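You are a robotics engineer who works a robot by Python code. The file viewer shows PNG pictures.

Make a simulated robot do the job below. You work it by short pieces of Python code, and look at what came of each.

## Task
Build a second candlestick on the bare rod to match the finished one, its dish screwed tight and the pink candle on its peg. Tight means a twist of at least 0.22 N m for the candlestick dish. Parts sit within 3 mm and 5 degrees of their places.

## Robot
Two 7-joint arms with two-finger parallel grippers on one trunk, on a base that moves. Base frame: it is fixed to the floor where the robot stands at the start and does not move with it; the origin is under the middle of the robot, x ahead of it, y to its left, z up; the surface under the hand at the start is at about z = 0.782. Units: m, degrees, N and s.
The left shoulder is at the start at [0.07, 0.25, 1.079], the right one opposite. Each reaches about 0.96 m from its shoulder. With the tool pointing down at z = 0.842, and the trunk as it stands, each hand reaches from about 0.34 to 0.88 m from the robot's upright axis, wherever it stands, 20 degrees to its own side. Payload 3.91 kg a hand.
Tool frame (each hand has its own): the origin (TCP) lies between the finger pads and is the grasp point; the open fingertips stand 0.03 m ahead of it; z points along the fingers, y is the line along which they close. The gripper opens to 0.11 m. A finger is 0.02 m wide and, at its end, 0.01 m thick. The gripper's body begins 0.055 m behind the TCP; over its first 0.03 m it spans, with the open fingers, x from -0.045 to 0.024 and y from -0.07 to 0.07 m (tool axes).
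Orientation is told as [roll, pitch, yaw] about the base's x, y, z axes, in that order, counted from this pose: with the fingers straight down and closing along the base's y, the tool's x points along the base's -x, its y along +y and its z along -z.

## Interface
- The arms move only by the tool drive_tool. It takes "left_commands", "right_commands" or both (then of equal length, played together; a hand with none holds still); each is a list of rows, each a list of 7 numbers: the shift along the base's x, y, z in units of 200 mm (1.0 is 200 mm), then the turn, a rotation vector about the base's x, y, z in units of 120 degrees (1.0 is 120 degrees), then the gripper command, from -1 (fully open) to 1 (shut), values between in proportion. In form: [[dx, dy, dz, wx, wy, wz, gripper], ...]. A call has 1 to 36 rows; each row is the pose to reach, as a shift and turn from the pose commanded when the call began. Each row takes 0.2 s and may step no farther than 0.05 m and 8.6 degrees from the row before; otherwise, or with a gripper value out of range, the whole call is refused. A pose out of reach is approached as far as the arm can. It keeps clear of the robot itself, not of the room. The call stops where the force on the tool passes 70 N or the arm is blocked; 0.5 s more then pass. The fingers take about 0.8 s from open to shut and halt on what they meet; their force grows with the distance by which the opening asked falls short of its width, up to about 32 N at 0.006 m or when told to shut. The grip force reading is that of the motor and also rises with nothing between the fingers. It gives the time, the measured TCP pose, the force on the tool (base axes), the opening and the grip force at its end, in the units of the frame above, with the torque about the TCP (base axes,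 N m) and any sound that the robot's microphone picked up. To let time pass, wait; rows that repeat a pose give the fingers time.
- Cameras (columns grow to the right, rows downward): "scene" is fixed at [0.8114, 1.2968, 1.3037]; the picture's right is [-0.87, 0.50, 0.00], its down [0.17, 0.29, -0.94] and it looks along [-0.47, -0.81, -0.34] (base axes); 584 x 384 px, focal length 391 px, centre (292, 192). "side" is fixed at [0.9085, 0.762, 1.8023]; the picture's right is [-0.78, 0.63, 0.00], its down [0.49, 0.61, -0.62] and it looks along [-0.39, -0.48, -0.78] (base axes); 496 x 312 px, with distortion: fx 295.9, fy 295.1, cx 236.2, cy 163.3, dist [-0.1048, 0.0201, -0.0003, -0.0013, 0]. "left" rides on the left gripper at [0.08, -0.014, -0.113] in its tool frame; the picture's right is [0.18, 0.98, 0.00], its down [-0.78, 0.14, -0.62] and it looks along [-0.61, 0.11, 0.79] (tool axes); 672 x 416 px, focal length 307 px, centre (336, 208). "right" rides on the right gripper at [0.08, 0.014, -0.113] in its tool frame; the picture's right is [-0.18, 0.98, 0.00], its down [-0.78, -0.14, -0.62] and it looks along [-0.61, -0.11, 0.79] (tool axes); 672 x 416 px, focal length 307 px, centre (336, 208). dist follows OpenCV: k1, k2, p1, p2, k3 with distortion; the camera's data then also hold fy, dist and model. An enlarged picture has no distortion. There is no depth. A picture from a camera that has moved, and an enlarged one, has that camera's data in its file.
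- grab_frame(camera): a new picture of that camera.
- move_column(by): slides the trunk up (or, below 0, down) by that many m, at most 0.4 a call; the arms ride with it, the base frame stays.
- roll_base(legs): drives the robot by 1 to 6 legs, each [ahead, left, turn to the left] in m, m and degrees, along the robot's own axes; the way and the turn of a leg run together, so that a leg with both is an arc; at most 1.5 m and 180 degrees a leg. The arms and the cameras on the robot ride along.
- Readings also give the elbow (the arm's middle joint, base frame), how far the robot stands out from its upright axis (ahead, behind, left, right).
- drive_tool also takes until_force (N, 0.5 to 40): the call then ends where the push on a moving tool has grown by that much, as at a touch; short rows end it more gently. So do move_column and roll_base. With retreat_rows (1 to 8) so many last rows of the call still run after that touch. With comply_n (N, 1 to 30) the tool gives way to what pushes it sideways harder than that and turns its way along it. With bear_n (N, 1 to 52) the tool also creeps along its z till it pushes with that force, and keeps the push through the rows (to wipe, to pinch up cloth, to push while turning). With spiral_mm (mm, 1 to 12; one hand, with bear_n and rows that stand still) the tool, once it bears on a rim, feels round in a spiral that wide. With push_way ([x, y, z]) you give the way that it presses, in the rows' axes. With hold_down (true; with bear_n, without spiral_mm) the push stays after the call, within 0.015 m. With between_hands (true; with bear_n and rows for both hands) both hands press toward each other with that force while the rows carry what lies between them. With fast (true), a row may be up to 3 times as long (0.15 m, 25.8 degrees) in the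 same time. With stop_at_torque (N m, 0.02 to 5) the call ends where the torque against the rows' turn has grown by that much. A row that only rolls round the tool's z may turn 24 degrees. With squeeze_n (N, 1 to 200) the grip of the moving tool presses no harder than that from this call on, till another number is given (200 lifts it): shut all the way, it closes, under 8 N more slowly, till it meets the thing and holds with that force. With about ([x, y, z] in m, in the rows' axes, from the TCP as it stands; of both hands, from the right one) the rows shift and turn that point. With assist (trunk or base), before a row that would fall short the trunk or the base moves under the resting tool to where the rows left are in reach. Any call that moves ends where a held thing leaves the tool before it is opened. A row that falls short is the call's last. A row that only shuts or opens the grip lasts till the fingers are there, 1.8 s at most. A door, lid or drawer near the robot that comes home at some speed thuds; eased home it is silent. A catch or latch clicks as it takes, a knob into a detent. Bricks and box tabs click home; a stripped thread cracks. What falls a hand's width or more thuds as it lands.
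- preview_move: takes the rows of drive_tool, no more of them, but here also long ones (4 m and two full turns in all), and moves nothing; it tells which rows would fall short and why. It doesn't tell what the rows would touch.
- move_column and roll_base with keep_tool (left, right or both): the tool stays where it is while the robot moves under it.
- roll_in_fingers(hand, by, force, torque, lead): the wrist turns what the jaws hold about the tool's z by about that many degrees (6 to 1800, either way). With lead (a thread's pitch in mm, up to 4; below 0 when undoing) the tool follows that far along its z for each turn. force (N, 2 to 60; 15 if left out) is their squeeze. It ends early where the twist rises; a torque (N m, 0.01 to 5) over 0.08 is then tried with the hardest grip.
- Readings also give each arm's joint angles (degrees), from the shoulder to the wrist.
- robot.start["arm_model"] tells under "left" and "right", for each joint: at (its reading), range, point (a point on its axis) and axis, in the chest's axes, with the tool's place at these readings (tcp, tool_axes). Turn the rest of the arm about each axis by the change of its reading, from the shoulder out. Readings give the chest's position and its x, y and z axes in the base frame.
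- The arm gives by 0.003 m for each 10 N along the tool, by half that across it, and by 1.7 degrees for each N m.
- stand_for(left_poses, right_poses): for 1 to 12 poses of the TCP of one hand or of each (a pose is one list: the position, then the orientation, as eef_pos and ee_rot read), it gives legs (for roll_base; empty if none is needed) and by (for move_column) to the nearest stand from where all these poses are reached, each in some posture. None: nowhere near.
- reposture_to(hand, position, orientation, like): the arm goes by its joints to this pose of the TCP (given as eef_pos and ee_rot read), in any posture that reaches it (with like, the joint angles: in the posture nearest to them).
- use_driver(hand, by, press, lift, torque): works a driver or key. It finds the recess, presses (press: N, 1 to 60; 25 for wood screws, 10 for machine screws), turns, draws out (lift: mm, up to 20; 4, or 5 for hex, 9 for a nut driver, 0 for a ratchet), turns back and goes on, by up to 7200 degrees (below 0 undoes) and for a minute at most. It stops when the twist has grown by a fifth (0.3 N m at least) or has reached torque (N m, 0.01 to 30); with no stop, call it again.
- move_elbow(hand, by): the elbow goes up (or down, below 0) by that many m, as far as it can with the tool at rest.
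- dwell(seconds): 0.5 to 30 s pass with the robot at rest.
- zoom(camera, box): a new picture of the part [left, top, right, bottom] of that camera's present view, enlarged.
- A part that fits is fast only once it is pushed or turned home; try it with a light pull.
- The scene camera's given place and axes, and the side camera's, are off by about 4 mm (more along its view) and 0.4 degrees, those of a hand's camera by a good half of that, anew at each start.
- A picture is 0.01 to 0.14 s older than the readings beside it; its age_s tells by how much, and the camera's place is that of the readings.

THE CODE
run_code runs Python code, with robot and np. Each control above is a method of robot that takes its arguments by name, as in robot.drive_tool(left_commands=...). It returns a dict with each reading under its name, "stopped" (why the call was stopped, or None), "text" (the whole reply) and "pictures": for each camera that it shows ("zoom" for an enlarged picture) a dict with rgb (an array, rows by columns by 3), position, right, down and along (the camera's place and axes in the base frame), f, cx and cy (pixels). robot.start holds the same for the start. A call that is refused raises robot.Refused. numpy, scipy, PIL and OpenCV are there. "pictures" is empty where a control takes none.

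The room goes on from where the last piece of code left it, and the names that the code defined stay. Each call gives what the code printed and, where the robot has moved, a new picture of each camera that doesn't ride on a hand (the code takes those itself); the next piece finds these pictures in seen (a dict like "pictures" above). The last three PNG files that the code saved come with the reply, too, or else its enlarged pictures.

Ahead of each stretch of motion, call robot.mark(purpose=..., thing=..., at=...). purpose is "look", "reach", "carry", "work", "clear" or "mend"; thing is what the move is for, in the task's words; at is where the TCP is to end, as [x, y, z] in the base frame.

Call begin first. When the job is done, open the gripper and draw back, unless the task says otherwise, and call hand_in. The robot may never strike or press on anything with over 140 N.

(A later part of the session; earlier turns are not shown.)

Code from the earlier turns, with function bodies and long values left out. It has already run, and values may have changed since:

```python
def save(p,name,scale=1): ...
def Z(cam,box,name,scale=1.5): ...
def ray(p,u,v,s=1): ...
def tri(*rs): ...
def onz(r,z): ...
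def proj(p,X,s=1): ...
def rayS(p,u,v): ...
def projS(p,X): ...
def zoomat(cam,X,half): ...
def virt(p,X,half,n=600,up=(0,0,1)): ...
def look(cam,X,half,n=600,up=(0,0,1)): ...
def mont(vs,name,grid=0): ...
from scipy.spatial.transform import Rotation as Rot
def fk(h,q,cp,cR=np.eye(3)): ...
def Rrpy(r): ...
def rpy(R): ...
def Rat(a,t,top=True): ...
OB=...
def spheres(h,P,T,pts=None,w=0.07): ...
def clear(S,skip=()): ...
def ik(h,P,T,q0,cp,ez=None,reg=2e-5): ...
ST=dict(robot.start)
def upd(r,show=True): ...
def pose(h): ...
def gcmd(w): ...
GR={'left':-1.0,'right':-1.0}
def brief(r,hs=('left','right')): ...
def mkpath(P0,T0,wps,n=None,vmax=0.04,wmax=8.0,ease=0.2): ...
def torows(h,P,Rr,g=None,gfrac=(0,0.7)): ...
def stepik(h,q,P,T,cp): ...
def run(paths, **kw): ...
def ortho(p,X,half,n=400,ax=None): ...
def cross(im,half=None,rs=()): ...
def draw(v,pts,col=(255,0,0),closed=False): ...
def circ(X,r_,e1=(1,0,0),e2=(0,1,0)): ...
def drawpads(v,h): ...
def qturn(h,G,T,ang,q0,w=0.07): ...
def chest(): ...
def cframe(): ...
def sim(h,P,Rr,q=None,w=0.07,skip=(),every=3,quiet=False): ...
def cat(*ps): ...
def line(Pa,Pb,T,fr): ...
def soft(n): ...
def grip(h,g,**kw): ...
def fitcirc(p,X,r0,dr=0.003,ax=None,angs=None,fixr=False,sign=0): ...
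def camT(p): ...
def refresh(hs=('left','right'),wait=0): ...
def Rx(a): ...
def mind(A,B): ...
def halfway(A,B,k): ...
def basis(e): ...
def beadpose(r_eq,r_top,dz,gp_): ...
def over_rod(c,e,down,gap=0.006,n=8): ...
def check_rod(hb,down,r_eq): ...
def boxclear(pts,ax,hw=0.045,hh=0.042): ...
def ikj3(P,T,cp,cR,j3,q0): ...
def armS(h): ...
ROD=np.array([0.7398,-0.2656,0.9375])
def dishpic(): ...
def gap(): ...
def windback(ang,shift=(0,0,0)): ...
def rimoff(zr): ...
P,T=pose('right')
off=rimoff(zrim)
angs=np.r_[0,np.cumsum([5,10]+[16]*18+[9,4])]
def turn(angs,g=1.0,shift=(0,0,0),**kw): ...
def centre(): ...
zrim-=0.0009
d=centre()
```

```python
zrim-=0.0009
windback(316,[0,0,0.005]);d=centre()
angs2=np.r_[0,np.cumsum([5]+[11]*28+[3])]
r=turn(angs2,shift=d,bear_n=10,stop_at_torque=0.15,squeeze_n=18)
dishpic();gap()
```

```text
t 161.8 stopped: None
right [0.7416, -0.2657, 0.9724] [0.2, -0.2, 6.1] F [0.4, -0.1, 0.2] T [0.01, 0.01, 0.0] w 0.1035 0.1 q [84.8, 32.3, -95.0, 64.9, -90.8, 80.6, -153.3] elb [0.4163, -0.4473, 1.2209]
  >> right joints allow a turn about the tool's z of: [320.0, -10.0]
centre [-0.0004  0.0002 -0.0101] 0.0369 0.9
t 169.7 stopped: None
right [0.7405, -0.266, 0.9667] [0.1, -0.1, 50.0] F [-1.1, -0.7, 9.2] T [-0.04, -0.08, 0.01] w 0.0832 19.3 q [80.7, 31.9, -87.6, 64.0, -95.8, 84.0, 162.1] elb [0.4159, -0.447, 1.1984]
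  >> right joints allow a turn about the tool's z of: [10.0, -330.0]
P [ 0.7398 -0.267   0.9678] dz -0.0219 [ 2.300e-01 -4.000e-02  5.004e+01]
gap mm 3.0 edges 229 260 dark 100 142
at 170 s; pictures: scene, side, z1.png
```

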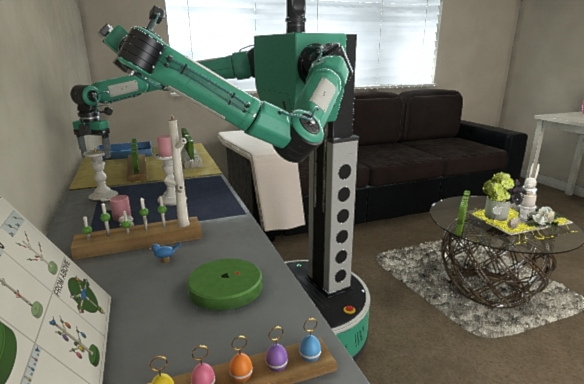

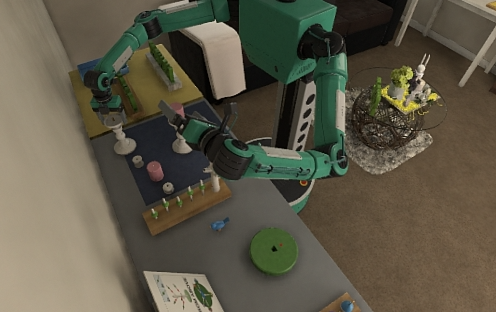

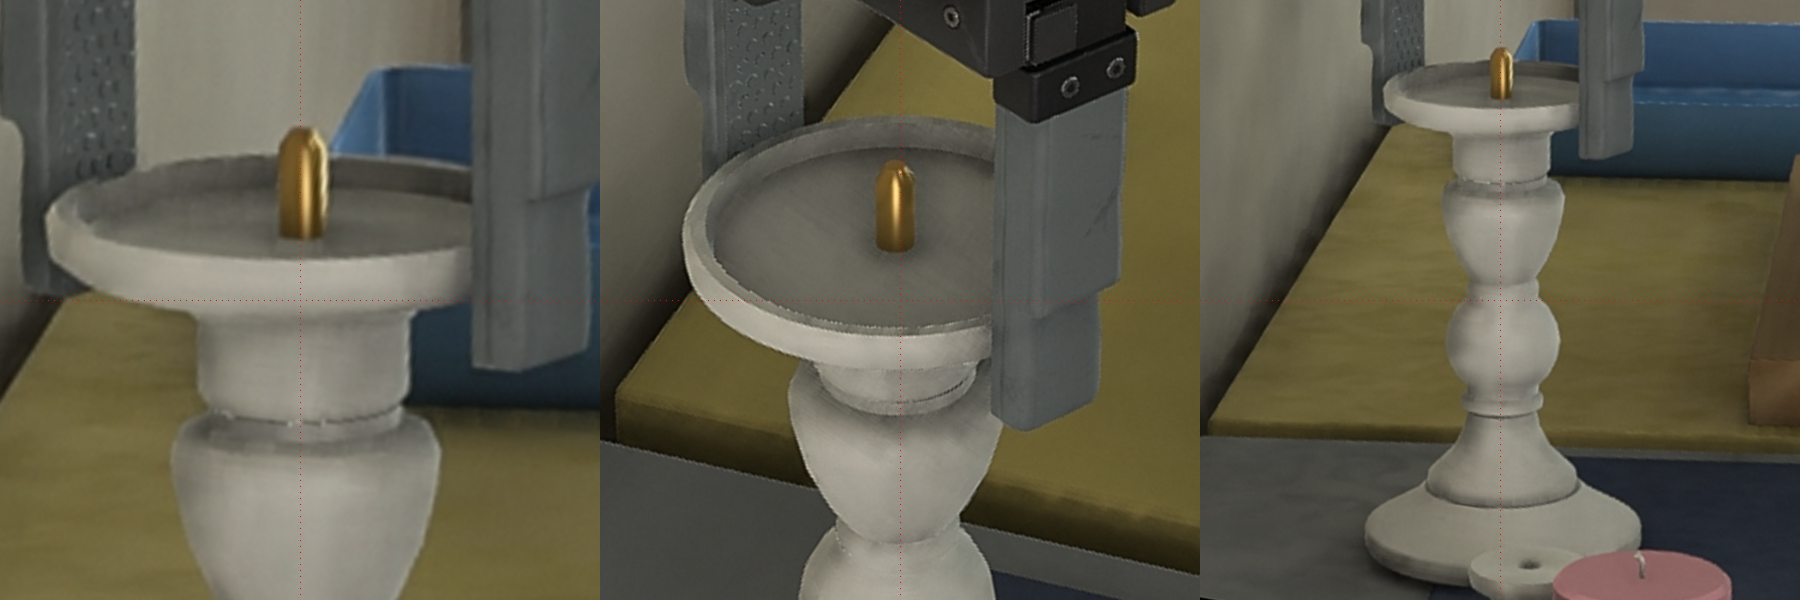

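```python
zrim-=0.0009
windback(230,[0,0,0.006]);d=centre()
angs3=np.r_[0,np.arange(1,35)*5.0]
r=turn(angs3,shift=d,bear_n=15,stop_at_torque=0.2,squeeze_n=25)
dishpic()
```

```text
t 174.6 stopped: None
right [0.7405, -0.2659, 0.9678] [0.3, -0.2, -80.0] F [0.3, 0.3, 0.1] T [0.02, -0.04, 0.01] w 0.1043 0.2 q [82.3, 32.1, -90.5, 64.9, -94.4, 82.8, -67.0] elb [0.4118, -0.4459, 1.2105]
  >> right joints allow a turn about the tool's z of: [240.0, -100.0]
centre [ 0.0001 -0.0008 -0.0085] 0.037 0.975
t 183.0 stopped: None
right [0.7394, -0.2666, 0.9622] [0.0, -0.2, 110.0] F [-1.5, -2.2, 14.4] T [-0.03, 0.13, 0.04] w 0.0835 23.7 q [78.8, 31.6, -84.8, 63.5, -98.1, 84.9, 101.6] elb [0.4148, -0.4431, 1.1912]
  >> right joints allow a turn about the tool's z of: [70.0, -270.0]
P [ 0.74   -0.2668  0.9619] dz -0.0278 [ -0.13  -0.18 110.04]
at 183 s; pictures: scene, side, z1.png
```

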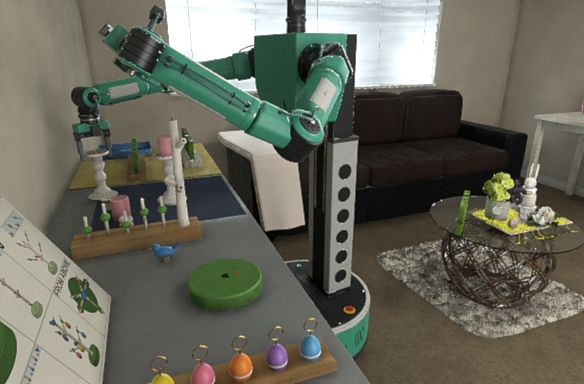

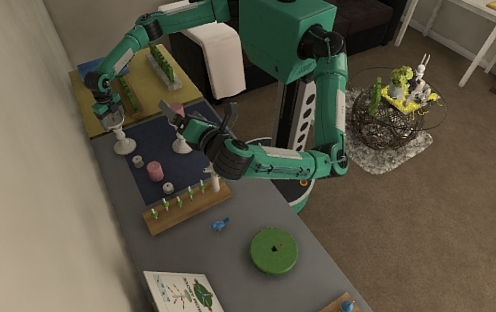

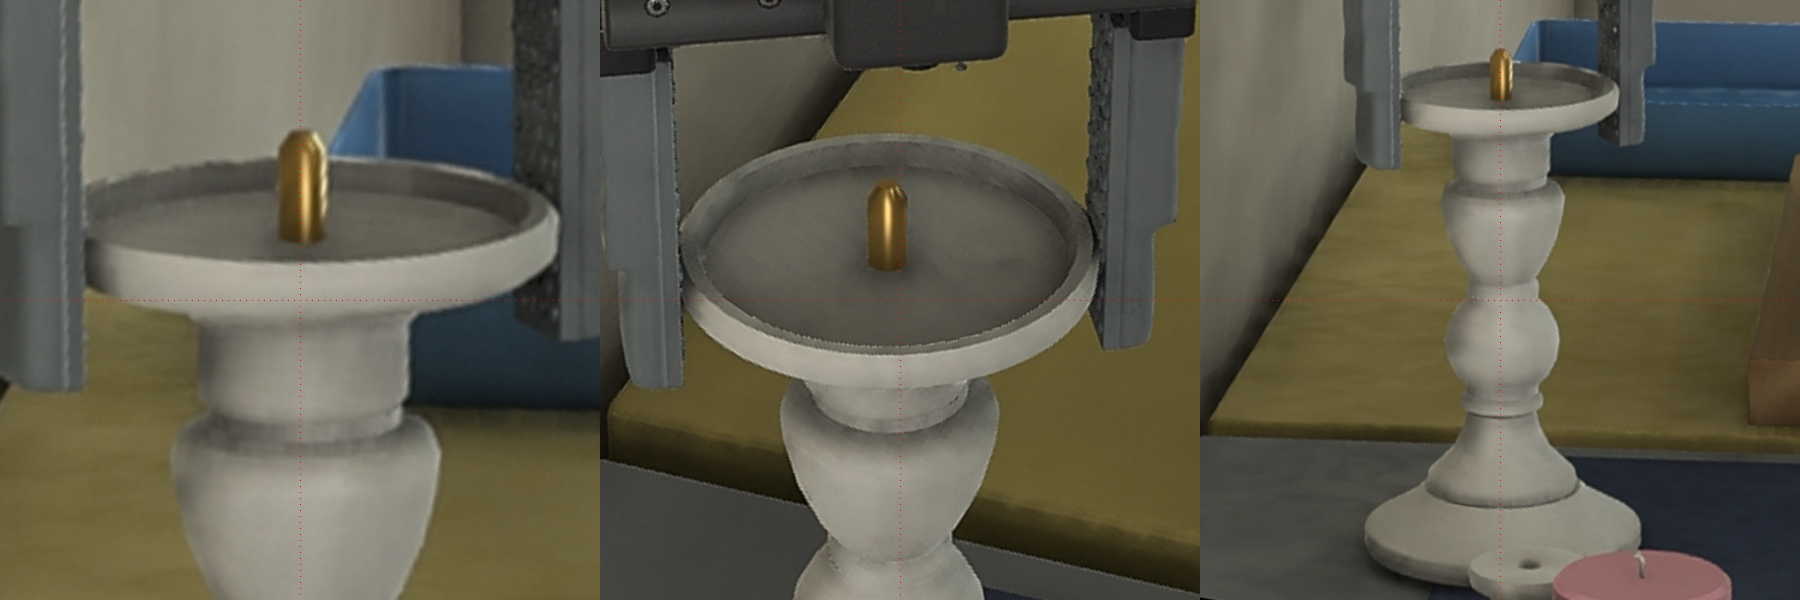

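```python
r=turn(np.arange(1,17)*4.0,bear_n=15,stop_at_torque=0.2)
dishpic()
```

```text
t 185.8 stopped: stopped in row 8 (right hand): the torque grew by the amount asked; the commanded pose is now the measured one
right [0.7408, -0.2665, 0.9621] [0.1, -0.3, 80.8] F [-1.5, 0.0, 1.9] T [0.0, 0.05, -0.05] w 0.0835 23.0 q [78.2, 31.7, -83.5, 63.9, -98.9, 85.6, 130.9] elb [0.412, -0.4466, 1.1851]
  >> right joints allow a turn about the tool's z of: [40.0, -300.0]
  >> stopped in row 8 (right hand): the torque grew by the amount asked; the commanded pose is now the measured one
P [ 0.7415 -0.2671  0.9624] dz -0.0273 [ 0.1  -0.12 80.81]
at 186 s; pictures: scene, side, z1.png
```

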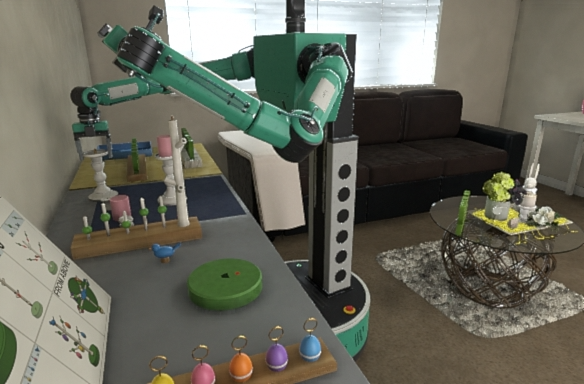

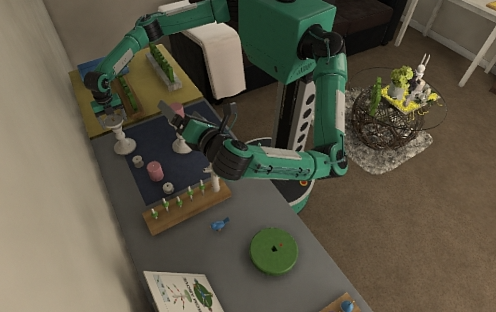

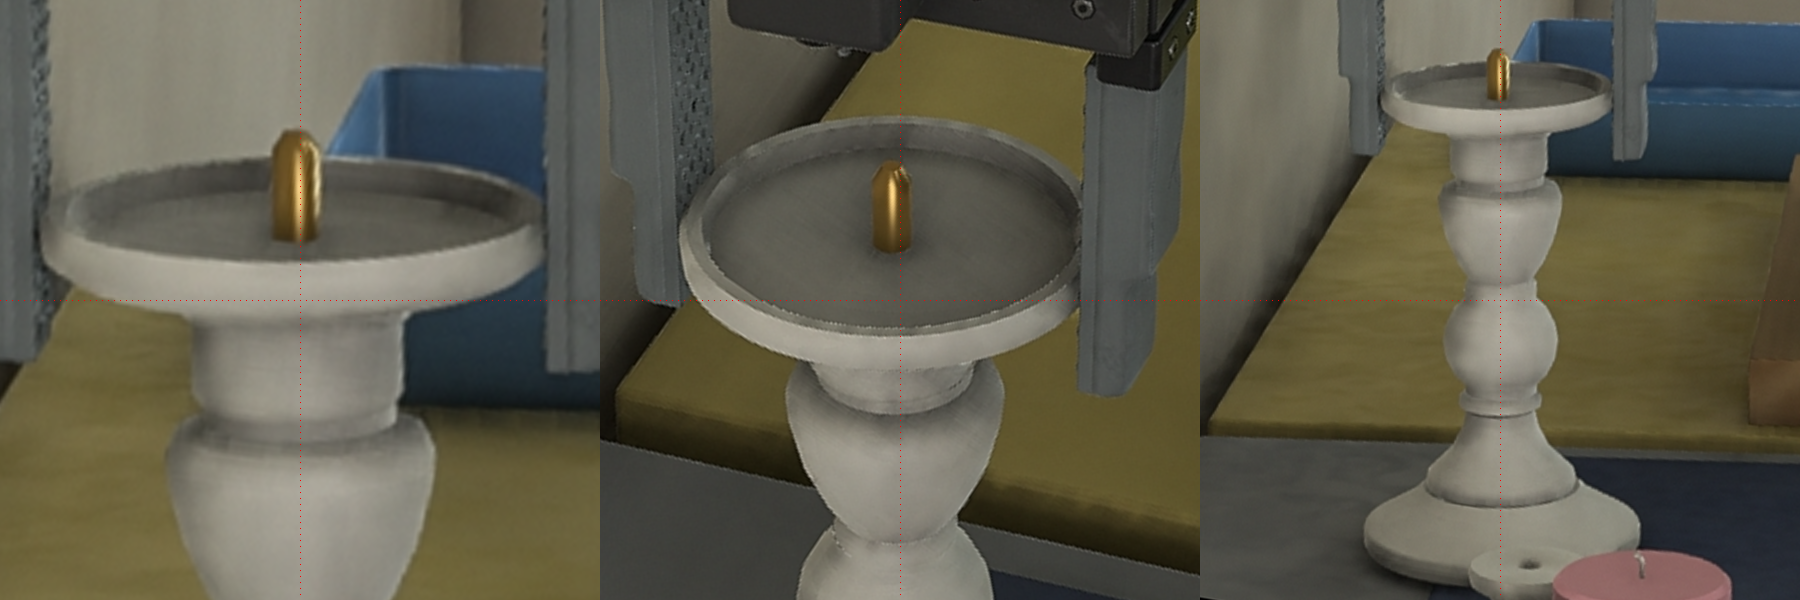

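```python
r=turn([0,0,1,2,3,4,5,6,7],bear_n=18,stop_at_torque=0.42)
dishpic()
```

```text
t 188.7 stopped: None
right [0.7402, -0.2667, 0.9623] [0.0, -0.4, 74.7] F [-3.7, -2.5, 19.0] T [0.0, 0.08, 0.36] w 0.0835 23.7 q [77.9, 31.6, -83.1, 63.4, -99.1, 85.4, 136.7] elb [0.4112, -0.4438, 1.1846]
  >> right joints allow a turn about the tool's z of: [30.0, -310.0]
P [ 0.7393 -0.2667  0.9619] dz -0.0278 [-1.000e-02 -2.900e-01  7.472e+01]
at 189 s; pictures: scene, side, z1.png
```

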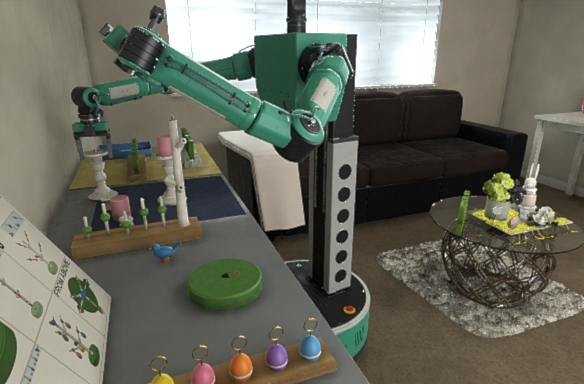

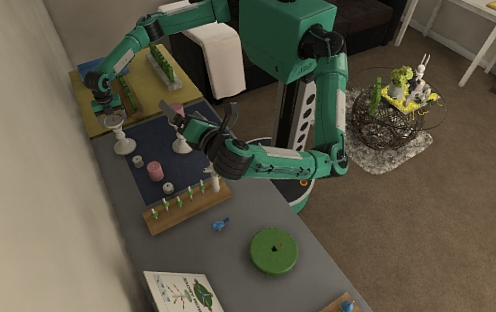

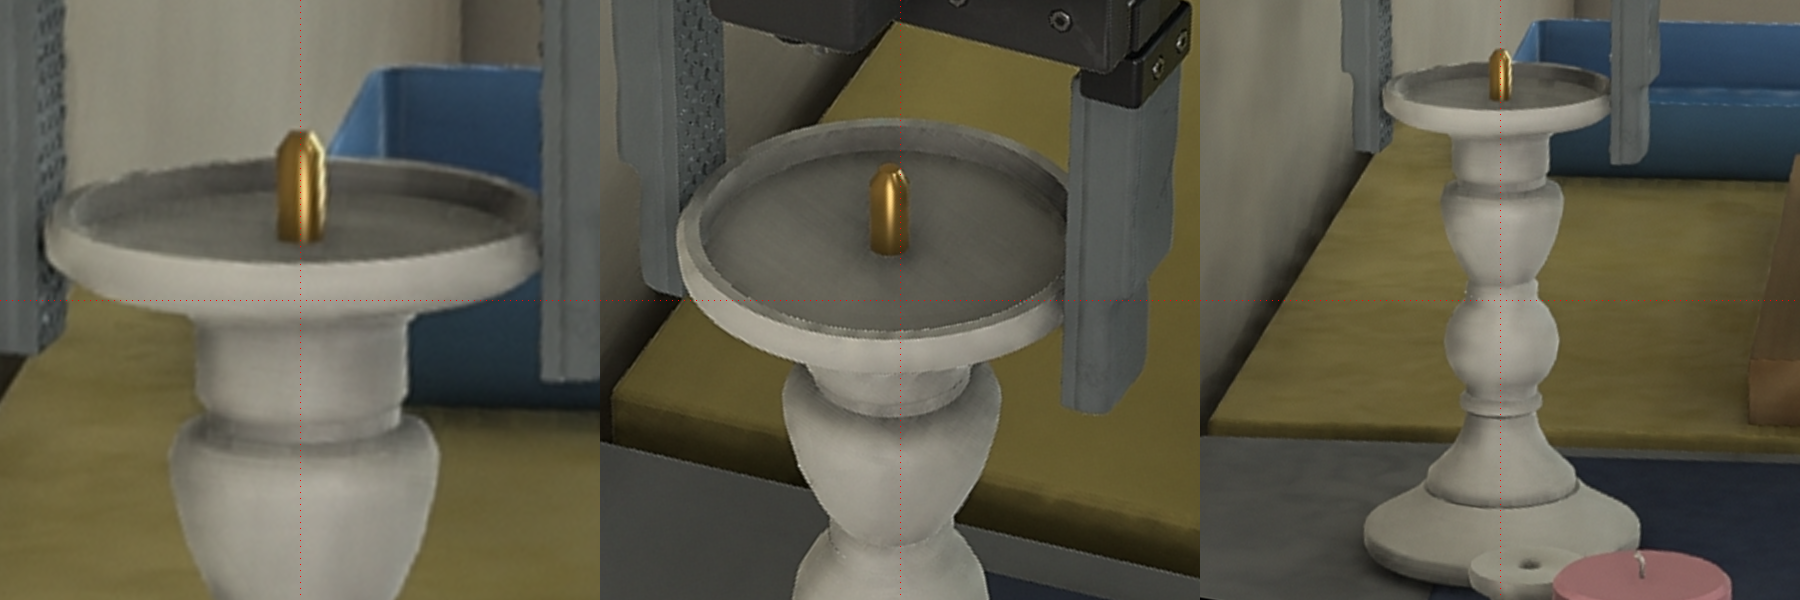

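```python
P0,T0=pose('right')
robot.mark(purpose='clear',thing='candlestick dish',at=(P0+[0,0,0.065]).tolist())
go=gcmd(0.106)
rows=[[0,0,z_/0.2,0,0,0,g_] for z_,g_ in[(0.005,1),(0.005,go),(0.008,go),(0.022,go),(0.044,go),(0.064,go),(0.074,go)]]
r=upd(robot.drive_tool(right_commands=rows),False);GR['right']=go;brief(r,['right'])
refresh(wait=0.4)
OB['newdish']=(0.7395,-0.2656,0.044,0.961);OB['peg']=(0.7395,-0.2656,0.004,0.974)
CAN=np.array([0.707,-0.0225,0.852]);Tc=Rat(0,0);Pc=CAN+[0,0,0.0]
P0,T0=pose('right')
pa=mkpath(P0,T0,[([0.725,-0.14,1.025],halfway(T0,Tc,0.5)),(Pc+[0,-0.01,0.11],Tc),(Pc,Tc)],vmax=0.025,ease=0.3)
o=sim('right',*pa,every=4,w=0.09,skip=('candle',))
cp,cR=cframe();q,_=ikj3(P0,T0,cp,cR,-121,np.array(ST['right_joint angles']));print(q,fk('right',q,cp,cR)[2][3])
o=sim('right',*pa,q=q,every=4,w=0.09,skip=('candle',))
mont([look('scene',[0.734,-0.265,0.88],0.12,600),look('scene',[0.518,-0.095,0.88],0.12,600)],'z1.png')
```

```text
t 190.9 stopped: None
right [0.7406, -0.2662, 1.0273] [0.1, -0.5, 74.2] F [-0.1, 0.4, -0.2] T [0.0, 0.04, 0.0] w 0.1056 0.1 q [82.5, 32.8, -81.5, 66.3, -97.3, 91.0, 138.6] elb [0.4129, -0.4539, 1.2118]
  >> right joints allow a turn about the tool's z of: [30.0, -310.0]
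0 [ 0.74  -0.261  1.027] 0.0 [ 82.  33. -82.  67. -97.  91. 136.] [ 0.42 -0.45  1.21] [('newdish', 0.035), ('peg', 0.048), ('wall', 0.064)]
4 [ 0.734 -0.21   1.027] 0.0 [ 83.  29. -83.  68. -97.  91. 121.] [ 0.43 -0.43  1.21] [('newdish', 0.043), ('peg', 0.066), ('wall', 0.075)]
8 [ 0.725 -0.137  1.025] 0.0 [ 83.  23. -84.  68. -97.  91.  97.] [ 0.45 -0.39  1.21] [('newdish', 0.068), ('wall', 0.089), ('peg', 0.1)]
12 [ 0.711 -0.058  0.994] 0.0 [ 82.  15. -86.  66. -98.  88.  70.] [ 0.46 -0.33  1.2 ] [('wall', 0.086), ('newdish', 0.113), ('fdish', 0.117)]
16 [ 0.707 -0.027  0.933] 0.0 [  78.   10.  -89.   62. -100.   83.   52.] [ 0.46 -0.3   1.17] [('fcandle', 0.079), ('ring', 0.086), ('spool', 0.089)]
20 [ 0.707 -0.023  0.863] 0.0 [  73.    8.  -91.   56. -102.   78.   49.] [ 0.46 -0.28  1.13] [('ring', 0.024), ('fcandle', 0.03), ('spool', 0.038)]
21 [ 0.707 -0.022  0.852] 0.0 [  72.    7.  -91.   55. -103.   77.   49.] [ 0.46 -0.28  1.13] [('ring', 0.019), ('fcandle', 0.022), ('spool', 0.035)]
[ 102.55843271   29.55832815 -121.           66.38947351  -68.89582422
   72.42878161  136.22228185] [ 0.42440674 -0.43259273  1.32019678]
0 [ 0.74  -0.261  1.027] 0.0 [ 102.   29. -121.   67.  -69.   72.  134.] [ 0.43 -0.43  1.32] [('newdish', 0.035), ('peg', 0.048), ('wall', 0.064)]
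4 [ 0.734 -0.21   1.027] 0.0 [ 102.   26. -119.   68.  -70.   73.  119.] [ 0.44 -0.41  1.32] [('newdish', 0.043), ('peg', 0.066), ('wall', 0.075)]
8 [ 0.725 -0.137  1.025] 0.0 [ 100.   20. -115.   68.  -72.   74.   95.] [ 0.45 -0.37  1.31] [('newdish', 0.068), ('wall', 0.089), ('peg', 0.1)]
12 [ 0.711 -0.058  0.994] 0.0 [  96.   12. -113.   66.  -75.   73.   69.] [ 0.47 -0.32  1.29] [('wall', 0.086), ('newdish', 0.113), ('fdish', 0.117)]
16 [ 0.707 -0.027  0.933] 0.0 [  90.    8. -113.   62.  -78.   70.   51.] [ 0.47 -0.29  1.25] [('ring', 0.086), ('spool', 0.089), ('wall', 0.09)]
20 [ 0.707 -0.023  0.863] 0.0 [  84.    5. -115.   56.  -80.   66.   50.] [ 0.47 -0.27  1.2 ] [('ring', 0.024), ('spool', 0.038), ('fcandle', 0.055)]
21 [ 0.707 -0.022  0.852] 0.0 [  83.    5. -115.   55.  -80.   65.   49.] [ 0.47 -0.26  1.2 ] [('ring', 0.019), ('spool', 0.035), ('fcandle', 0.048)]
at 191 s; pictures: scene, side, z1.png
```

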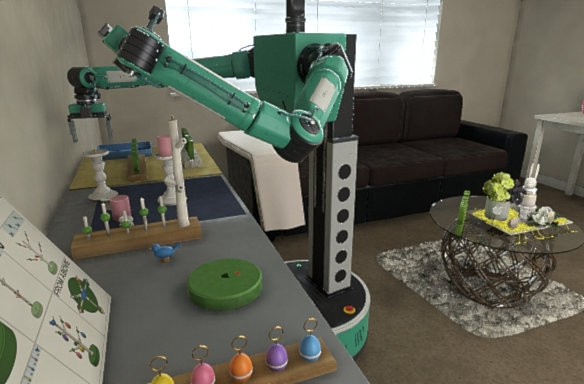

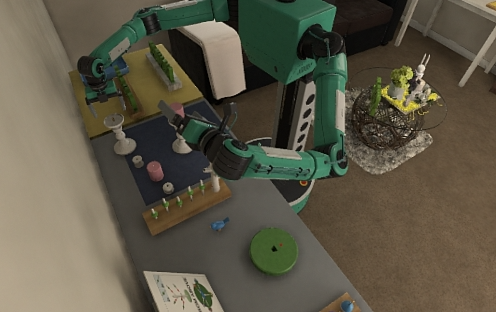

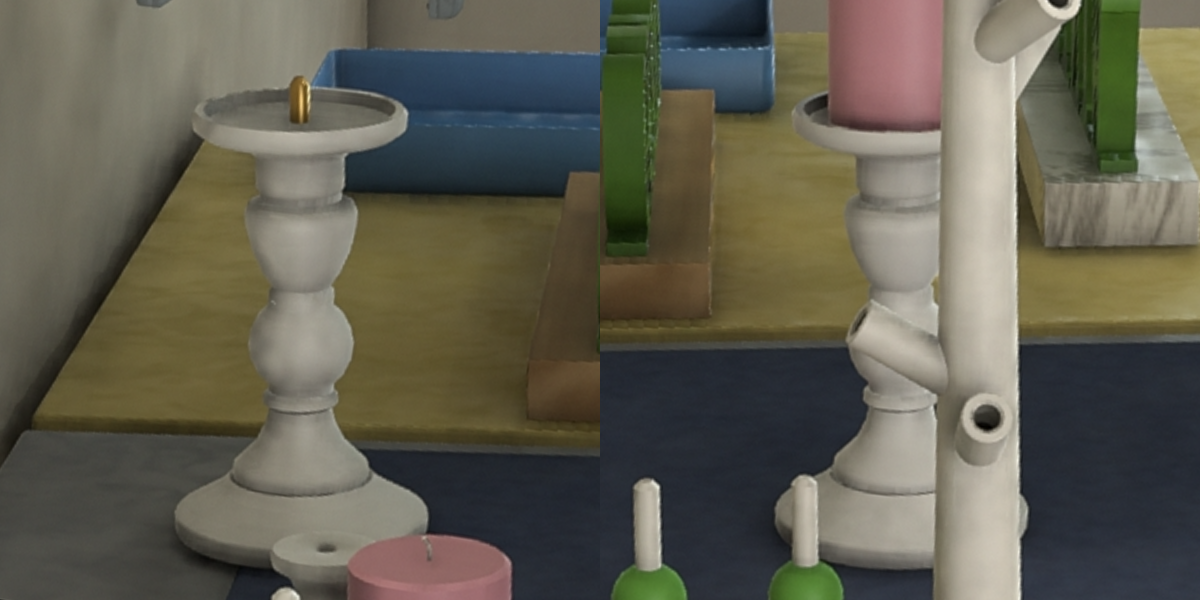

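```python
print(fitcirc(zoomat('right',[0.7395,-0.2656,0.96],0.05),[0.7395,-0.2656,0.960],0.0373,0.003,sign=1))
robot.mark(purpose='reach',thing='pink candle',at=Pc.tolist())
r=upd(robot.move_elbow(hand='right',by=0.10),False);brief(r,['right']);refresh(wait=0.3)
P0,T0=pose('right')
pa=mkpath(P0,T0,[([0.725,-0.14,1.025],halfway(T0,Tc,0.55)),(Pc+[0,-0.01,0.11],Tc),(Pc+[0,0,0.052],Tc)],vmax=0.025,ease=0.35)
o=sim('right',*pa,quiet=True,w=0.09);print(min(x[3][0][1] for x in o))
r=run({'right':(*pa,gcmd(0.084))})
refresh(wait=0.8);P,T=pose('right');print(P)
zb=zoomat('right',CAN,0.04)
f=fitcirc(zb,CAN+[0,0,0.001],0.026,0.003);print(f)
vb=look('scene',CAN+[-0.005,0,0.0],0.07,600);drawpads(vb,'right');draw(vb,circ(f[0],0.0275),(0,255,0))
mont([cross(ortho(zb,f[0],0.04,600),0.04,[f[1]]),vb],'z1.png')
```

```text
(array([ 0.74105716, -0.26720839,  0.96      ]), np.float64(0.03746608124889826), 0.8916666666666667)
t 192.4 stopped: None
right [0.7419, -0.2652, 1.0271] [0.1, -0.5, 74.2] F [-0.9, -0.5, -1.2] T [-0.02, 0.02, 0.04] w 0.1056 0.1 q [100.8, 30.1, -117.2, 66.2, -71.9, 73.9, 137.0] elb [0.4186, -0.437, 1.3143]
0.023
t 197.4 stopped: None
right [0.7082, -0.0228, 0.9043] [0.0, -0.1, 180.0] F [-0.1, 0.6, 0.6] T [0.0, 0.0, -0.02] w 0.0836 0.1 q [86.7, 6.9, -111.6, 58.8, -81.3, 69.4, 51.0] elb [0.467, -0.2804, 1.2256]
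  >> right joints allow a turn about the tool's z of: [120.0, -220.0]
[ 0.7093 -0.0228  0.906 ]
(array([ 0.70794438, -0.02406172,  0.853     ]), np.float64(0.027883273130017084), 0.925)
at 197 s; pictures: scene, side, z1.png
```

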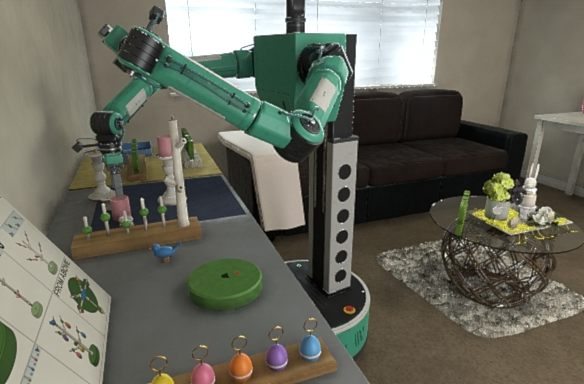

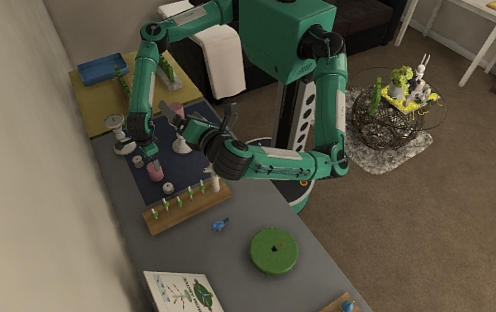

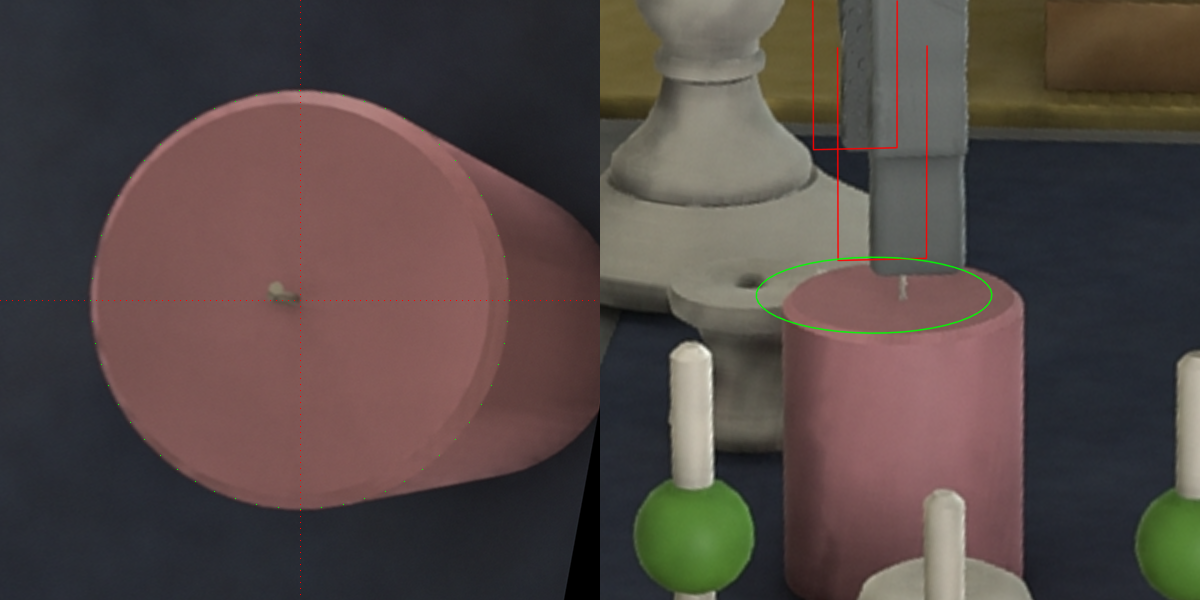

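```python
Pc=np.array([0.7083,-0.024,0.85])
P0,T0=pose('right')
r=run({'right':line(P0,Pc,Tc,[0.06,0.2,0.42,0.64,0.8,0.91,0.97,1])})
refresh(wait=0.4);P,T=pose('right');print(P)
f=fitcirc(zoomat('right',CAN,0.04),[0.708,-0.024,0.8525],0.0279,0.003);print(f,T.T@(f[0]-P))
assert np.linalg.norm((f[0]-P)[:2])<0.003
r=grip('right',1.0,squeeze_n=7.5)
refresh(wait=0.4);P,T=pose('right');print(P)
f=fitcirc(zoomat('right',CAN,0.04),[0.708,-0.024,0.8525],0.0279,0.003);print(f,T.T@(f[0]-P));canT=T.T@(f[0]-P);eC=T.T@np.array([0,0,1.]);hC=T.T@(np.array([f[0][0],f[0][1],0.782])-P)
vb=look('scene',CAN+[-0.005,0,-0.02],0.06,600);drawpads(vb,'right')
mont([look('right',P,0.06,600,up=T[:,0]),vb],'z1.png')
```

```text
t 199.6 stopped: None
right [0.707, -0.0237, 0.8481] [0.0, -0.1, 180.0] F [0.0, 0.4, -0.7] T [-0.01, 0.03, 0.04] w 0.0836 0.0 q [81.6, 5.0, -112.7, 53.8, -82.9, 66.0, 49.0] elb [0.4643, -0.2698, 1.189]
  >> right joints allow a turn about the tool's z of: [120.0, -220.0]
[ 0.7079 -0.0231  0.8485]
(array([ 0.7072834 , -0.02287831,  0.8525    ]), np.float64(0.027717842222978496), 0.9083333333333333) [-0.0006166  -0.00022114 -0.00400003]
t 202.0 stopped: None
right [0.7068, -0.0238, 0.8478] [0.0, -0.4, 179.9] F [0.5, 0.5, 0.8] T [0.06, -0.06, 0.03] w 0.0557 6.0 q [81.5, 4.9, -112.6, 53.4, -82.8, 66.3, 48.6] elb [0.4633, -0.2688, 1.1875]
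  >> right joints allow a turn about the tool's z of: [120.0, -220.0]
[ 0.7084 -0.0233  0.8478]
(array([ 0.70846865, -0.02329967,  0.8525    ]), np.float64(0.02761903233063608), 0.65) [ 5.14211311e-05 -2.83623896e-06 -4.70021920e-03]
at 202 s; pictures: scene, side, z1.png
```

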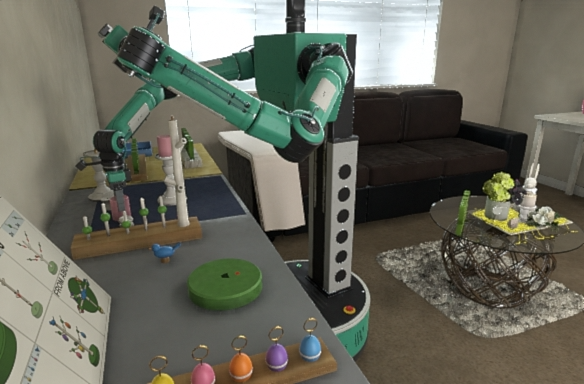

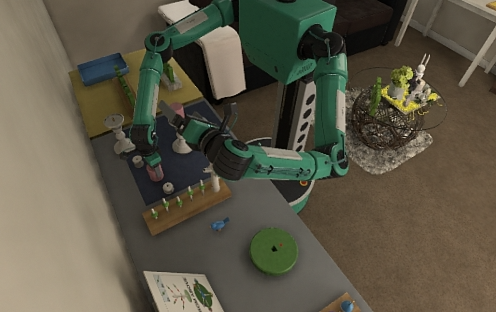

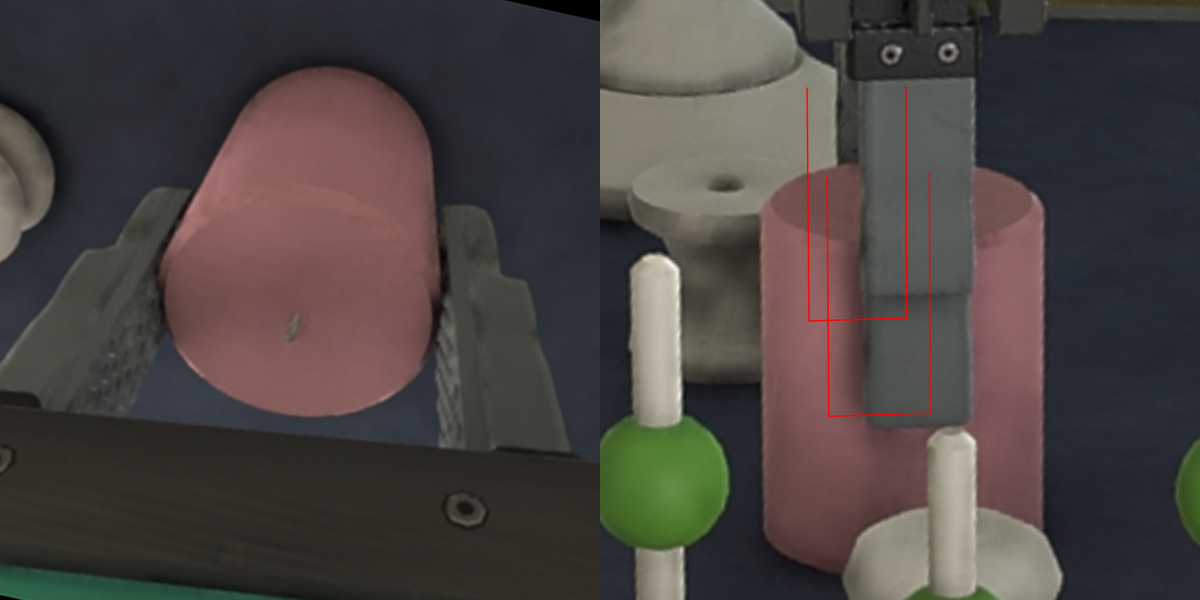

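```python
PEG=np.array([0.7398,-0.266,0.9715])
robot.mark(purpose='carry',thing='pink candle',at=[0.7398,-0.266,1.019])
P0,T0=pose('right');T1=Rot.from_rotvec(np.cross(T0@eC,[0,0,1.])).as_matrix()@T0
pa=mkpath(P0,T0,[(P0+[0.002,-0.01,0.08],T1),([0.728,-0.10,1.04],T1),([0.739,-0.185,1.056],T1)],vmax=0.026,ease=0.35)
o=sim('right',*pa,quiet=True,w=0.056,skip=('candle',));print(min(x[3][0][1] for x in o))
r=run({'right':pa},squeeze_n=20)
refresh(wait=0.8);P,T=pose('right');print(P)
f=fitcirc(zoomat('right',P+T@canT,0.04),P+T@canT,0.0279,0.003);print(f,T.T@(f[0]-P))
zp=zoomat('right',PEG-[0,0,0.01],0.05);f2=fitcirc(zp,[0.7398,-0.266,0.960],0.0373,0.003,sign=1);print(f2)
va=look('right',P+T@hC*0.5,0.05,600,up=T[:,0]);draw(va,circ(P+T@hC+[0,0,0.002],0.0279),(0,255,0))
mont([cross(ortho(zp,PEG,0.012,600),0.012,[0.002]),cross(ortho(zp,f2[0],0.05,600),0.05,[f2[1]]),va],'z1.png')
```

```text
0.032
t 205.8 stopped: None
right [0.7373, -0.1871, 1.0575] [0.1, -0.3, 180.0] F [0.3, 1.3, -1.2] T [-0.03, 0.0, 0.0] w 0.0555 18.1 q [99.7, 24.5, -109.3, 66.3, -75.6, 79.9, 38.9] elb [0.4346, -0.4017, 1.3146]
  >> right joints allow a turn about the tool's z of: [140.0, -210.0]
[ 0.739  -0.1853  1.0573]
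(array([ 0.73903317, -0.18534387,  1.0619998 ]), np.float64(0.027638167312136964), 0.7) [ 4.58649060e-06  5.28038519e-05 -4.69982628e-03]
(array([ 0.74038775, -0.26431702,  0.96      ]), np.float64(0.03765906573273629), 0.9583333333333334)
at 206 s; pictures: scene, side, z1.png
```

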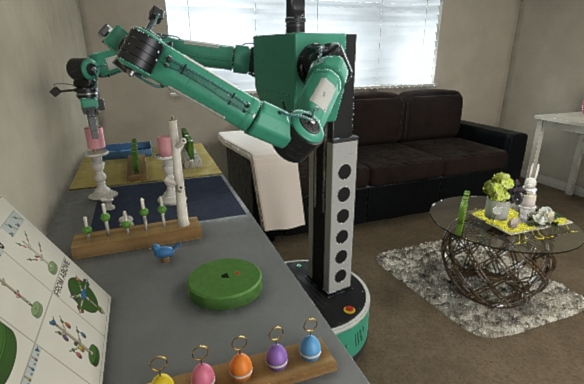

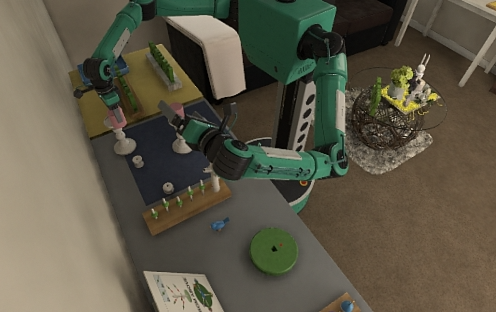

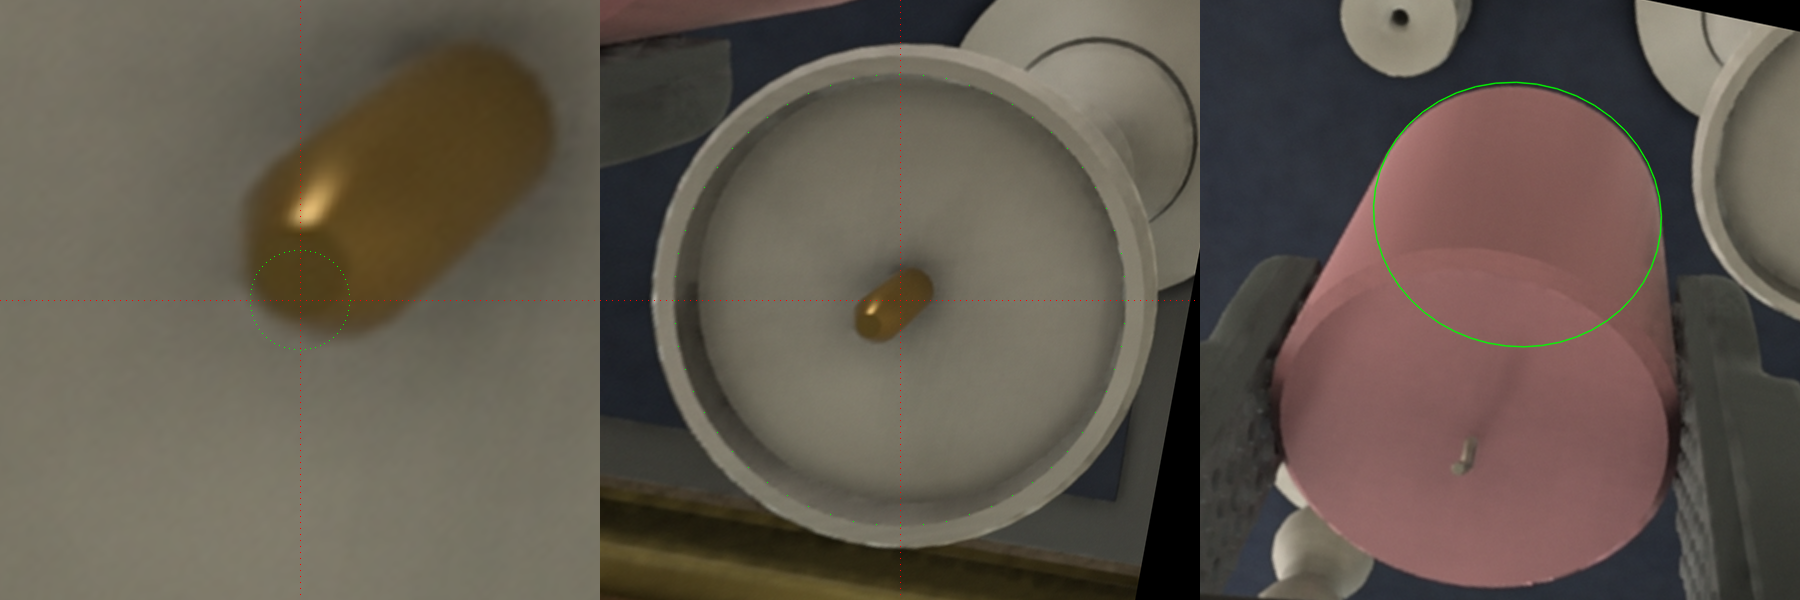

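```python
PEG=np.array([0.740,-0.265,0.9715])
P0,T0=pose('right')
pa=mkpath(P0,T0,[(PEG+[0,0.005,0.012]-T1@hC,T1),(PEG+[0,0,0.005]-T1@hC,T1)],n=8,ease=0.45)
r=run({'right':pa});refresh(wait=0.8);P,T=pose('right');print(P+T@hC-PEG,np.degrees(T@eC))
zp=zoomat('right',PEG-[0,0,0.01],0.05);f2=fitcirc(zp,[0.7398,-0.265,0.9605],0.0375,0.003,sign=1,angs=np.arange(-95,96,2));print(f2)
f3=fitcirc(zp,P+T@hC+[0,0,0.002],0.0277,0.002,angs=np.arange(-85,76,2));print(f3)
vs=look('scene',PEG+[-0.0058,0,0.005],0.05,600);vl=look('left',PEG+[0,0,0.005],0.05,600)
mont([cross(vs['rgb']),cross(vl['rgb']),cross(ortho(zp,f2[0],0.05,600),0.05,[f2[1]])],'z1.png')
```

```text
t 207.9 stopped: None
right [0.7389, -0.2653, 1.0409] [0.1, -0.3, 180.0] F [0.0, -0.8, -1.2] T [-0.01, 0.0, -0.01] w 0.0555 18.6 q [98.6, 31.6, -109.7, 66.8, -77.1, 79.2, 32.6] elb [0.4166, -0.4448, 1.2989]
  >> right joints allow a turn about the tool's z of: [140.0, -200.0]
[-0.00064284  0.00027739  0.00469999] [1.00069672e-02 1.99963734e-02 5.72957751e+01]
(array([ 0.74094812, -0.26507834,  0.9605    ]), np.float64(0.037504465749969663), 0.9479166666666666)
(array([ 0.73827403, -0.2643965 ,  0.97819999]), np.float64(0.028113509256968046), 0.9506172839506173)
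at 208 s; pictures: scene, side, z1.png
```

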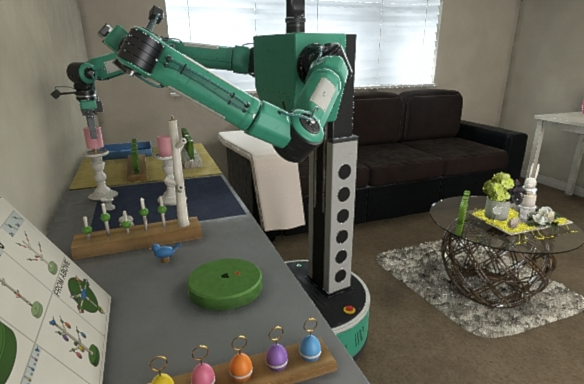

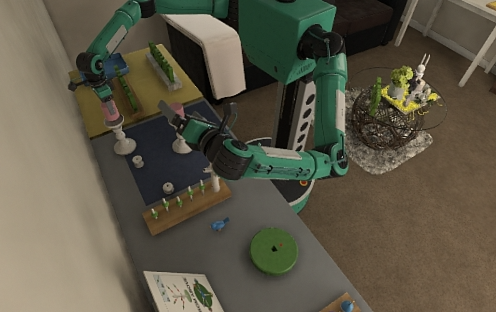

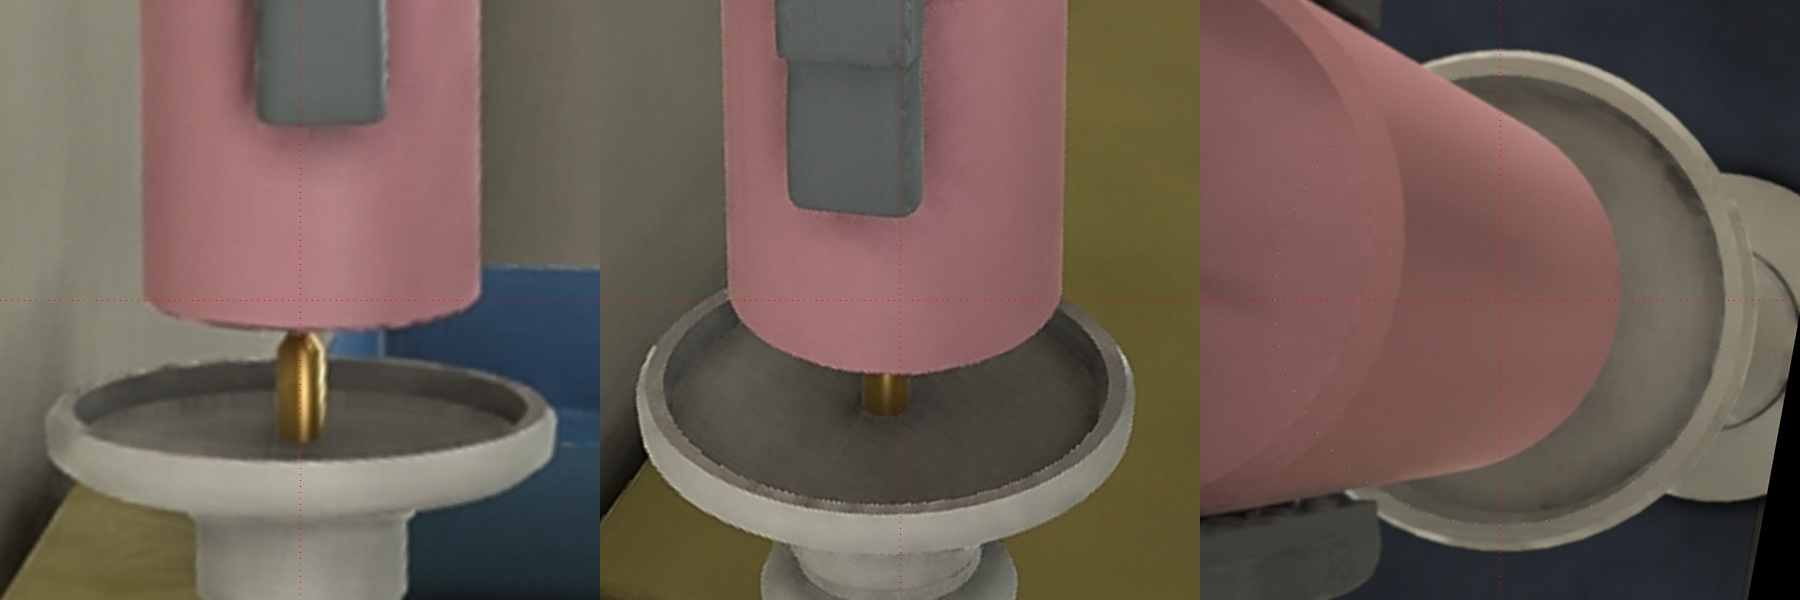

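```python
P0,T0=pose('right');Pstart=P0.copy()
Ps=[P0+[0.0018,-0.0006,-z_] for z_ in [0.001,0.0025]+list(np.arange(2,15)*0.002)]
r=run({'right':(np.array(Ps),Rot.from_matrix([T0]*len(Ps)))},until_force=5.0)
def canpic():
    refresh(wait=0.5);P,T=pose('right');print(P,P-Pstart,rpy(T))
    vs=look('scene',PEG+[-0.0058,0,0.005],0.05,600);vl=look('left',PEG+[0,0,0.005],0.05,600)
    mont([cross(vs['rgb']),cross(vl['rgb']),cross(look('scene',PEG+[-0.0058,0,-0.06],0.14,600)['rgb'])],'z1.png')
canpic()
```

```text
t 211.6 stopped: stopped in row 15 (right hand): the force on the tool changed by as much as was asked; the commanded pose now lies on the row's line, as far along as the tool got
right [0.7407, -0.2665, 1.0189] [0.1, -0.3, 180.0] F [-0.6, -0.4, 0.1] T [-0.04, 0.0, 0.0] w 0.0555 18.5 q [96.6, 31.2, -109.9, 66.0, -78.0, 77.4, 32.4] elb [0.4204, -0.4438, 1.2879]
  >> right joints allow a turn about the tool's z of: [140.0, -200.0]
  >> stopped in row 15 (right hand): the force on the tool changed by as much as was asked; the commanded pose now lies on the row's line, as far along as the tool got
[ 0.7411 -0.2657  1.0185] [ 0.0018 -0.001  -0.0235] [-7.000e-02 -1.800e-01  1.799e+02]
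at 212 s; pictures: scene, side, z1.png
```

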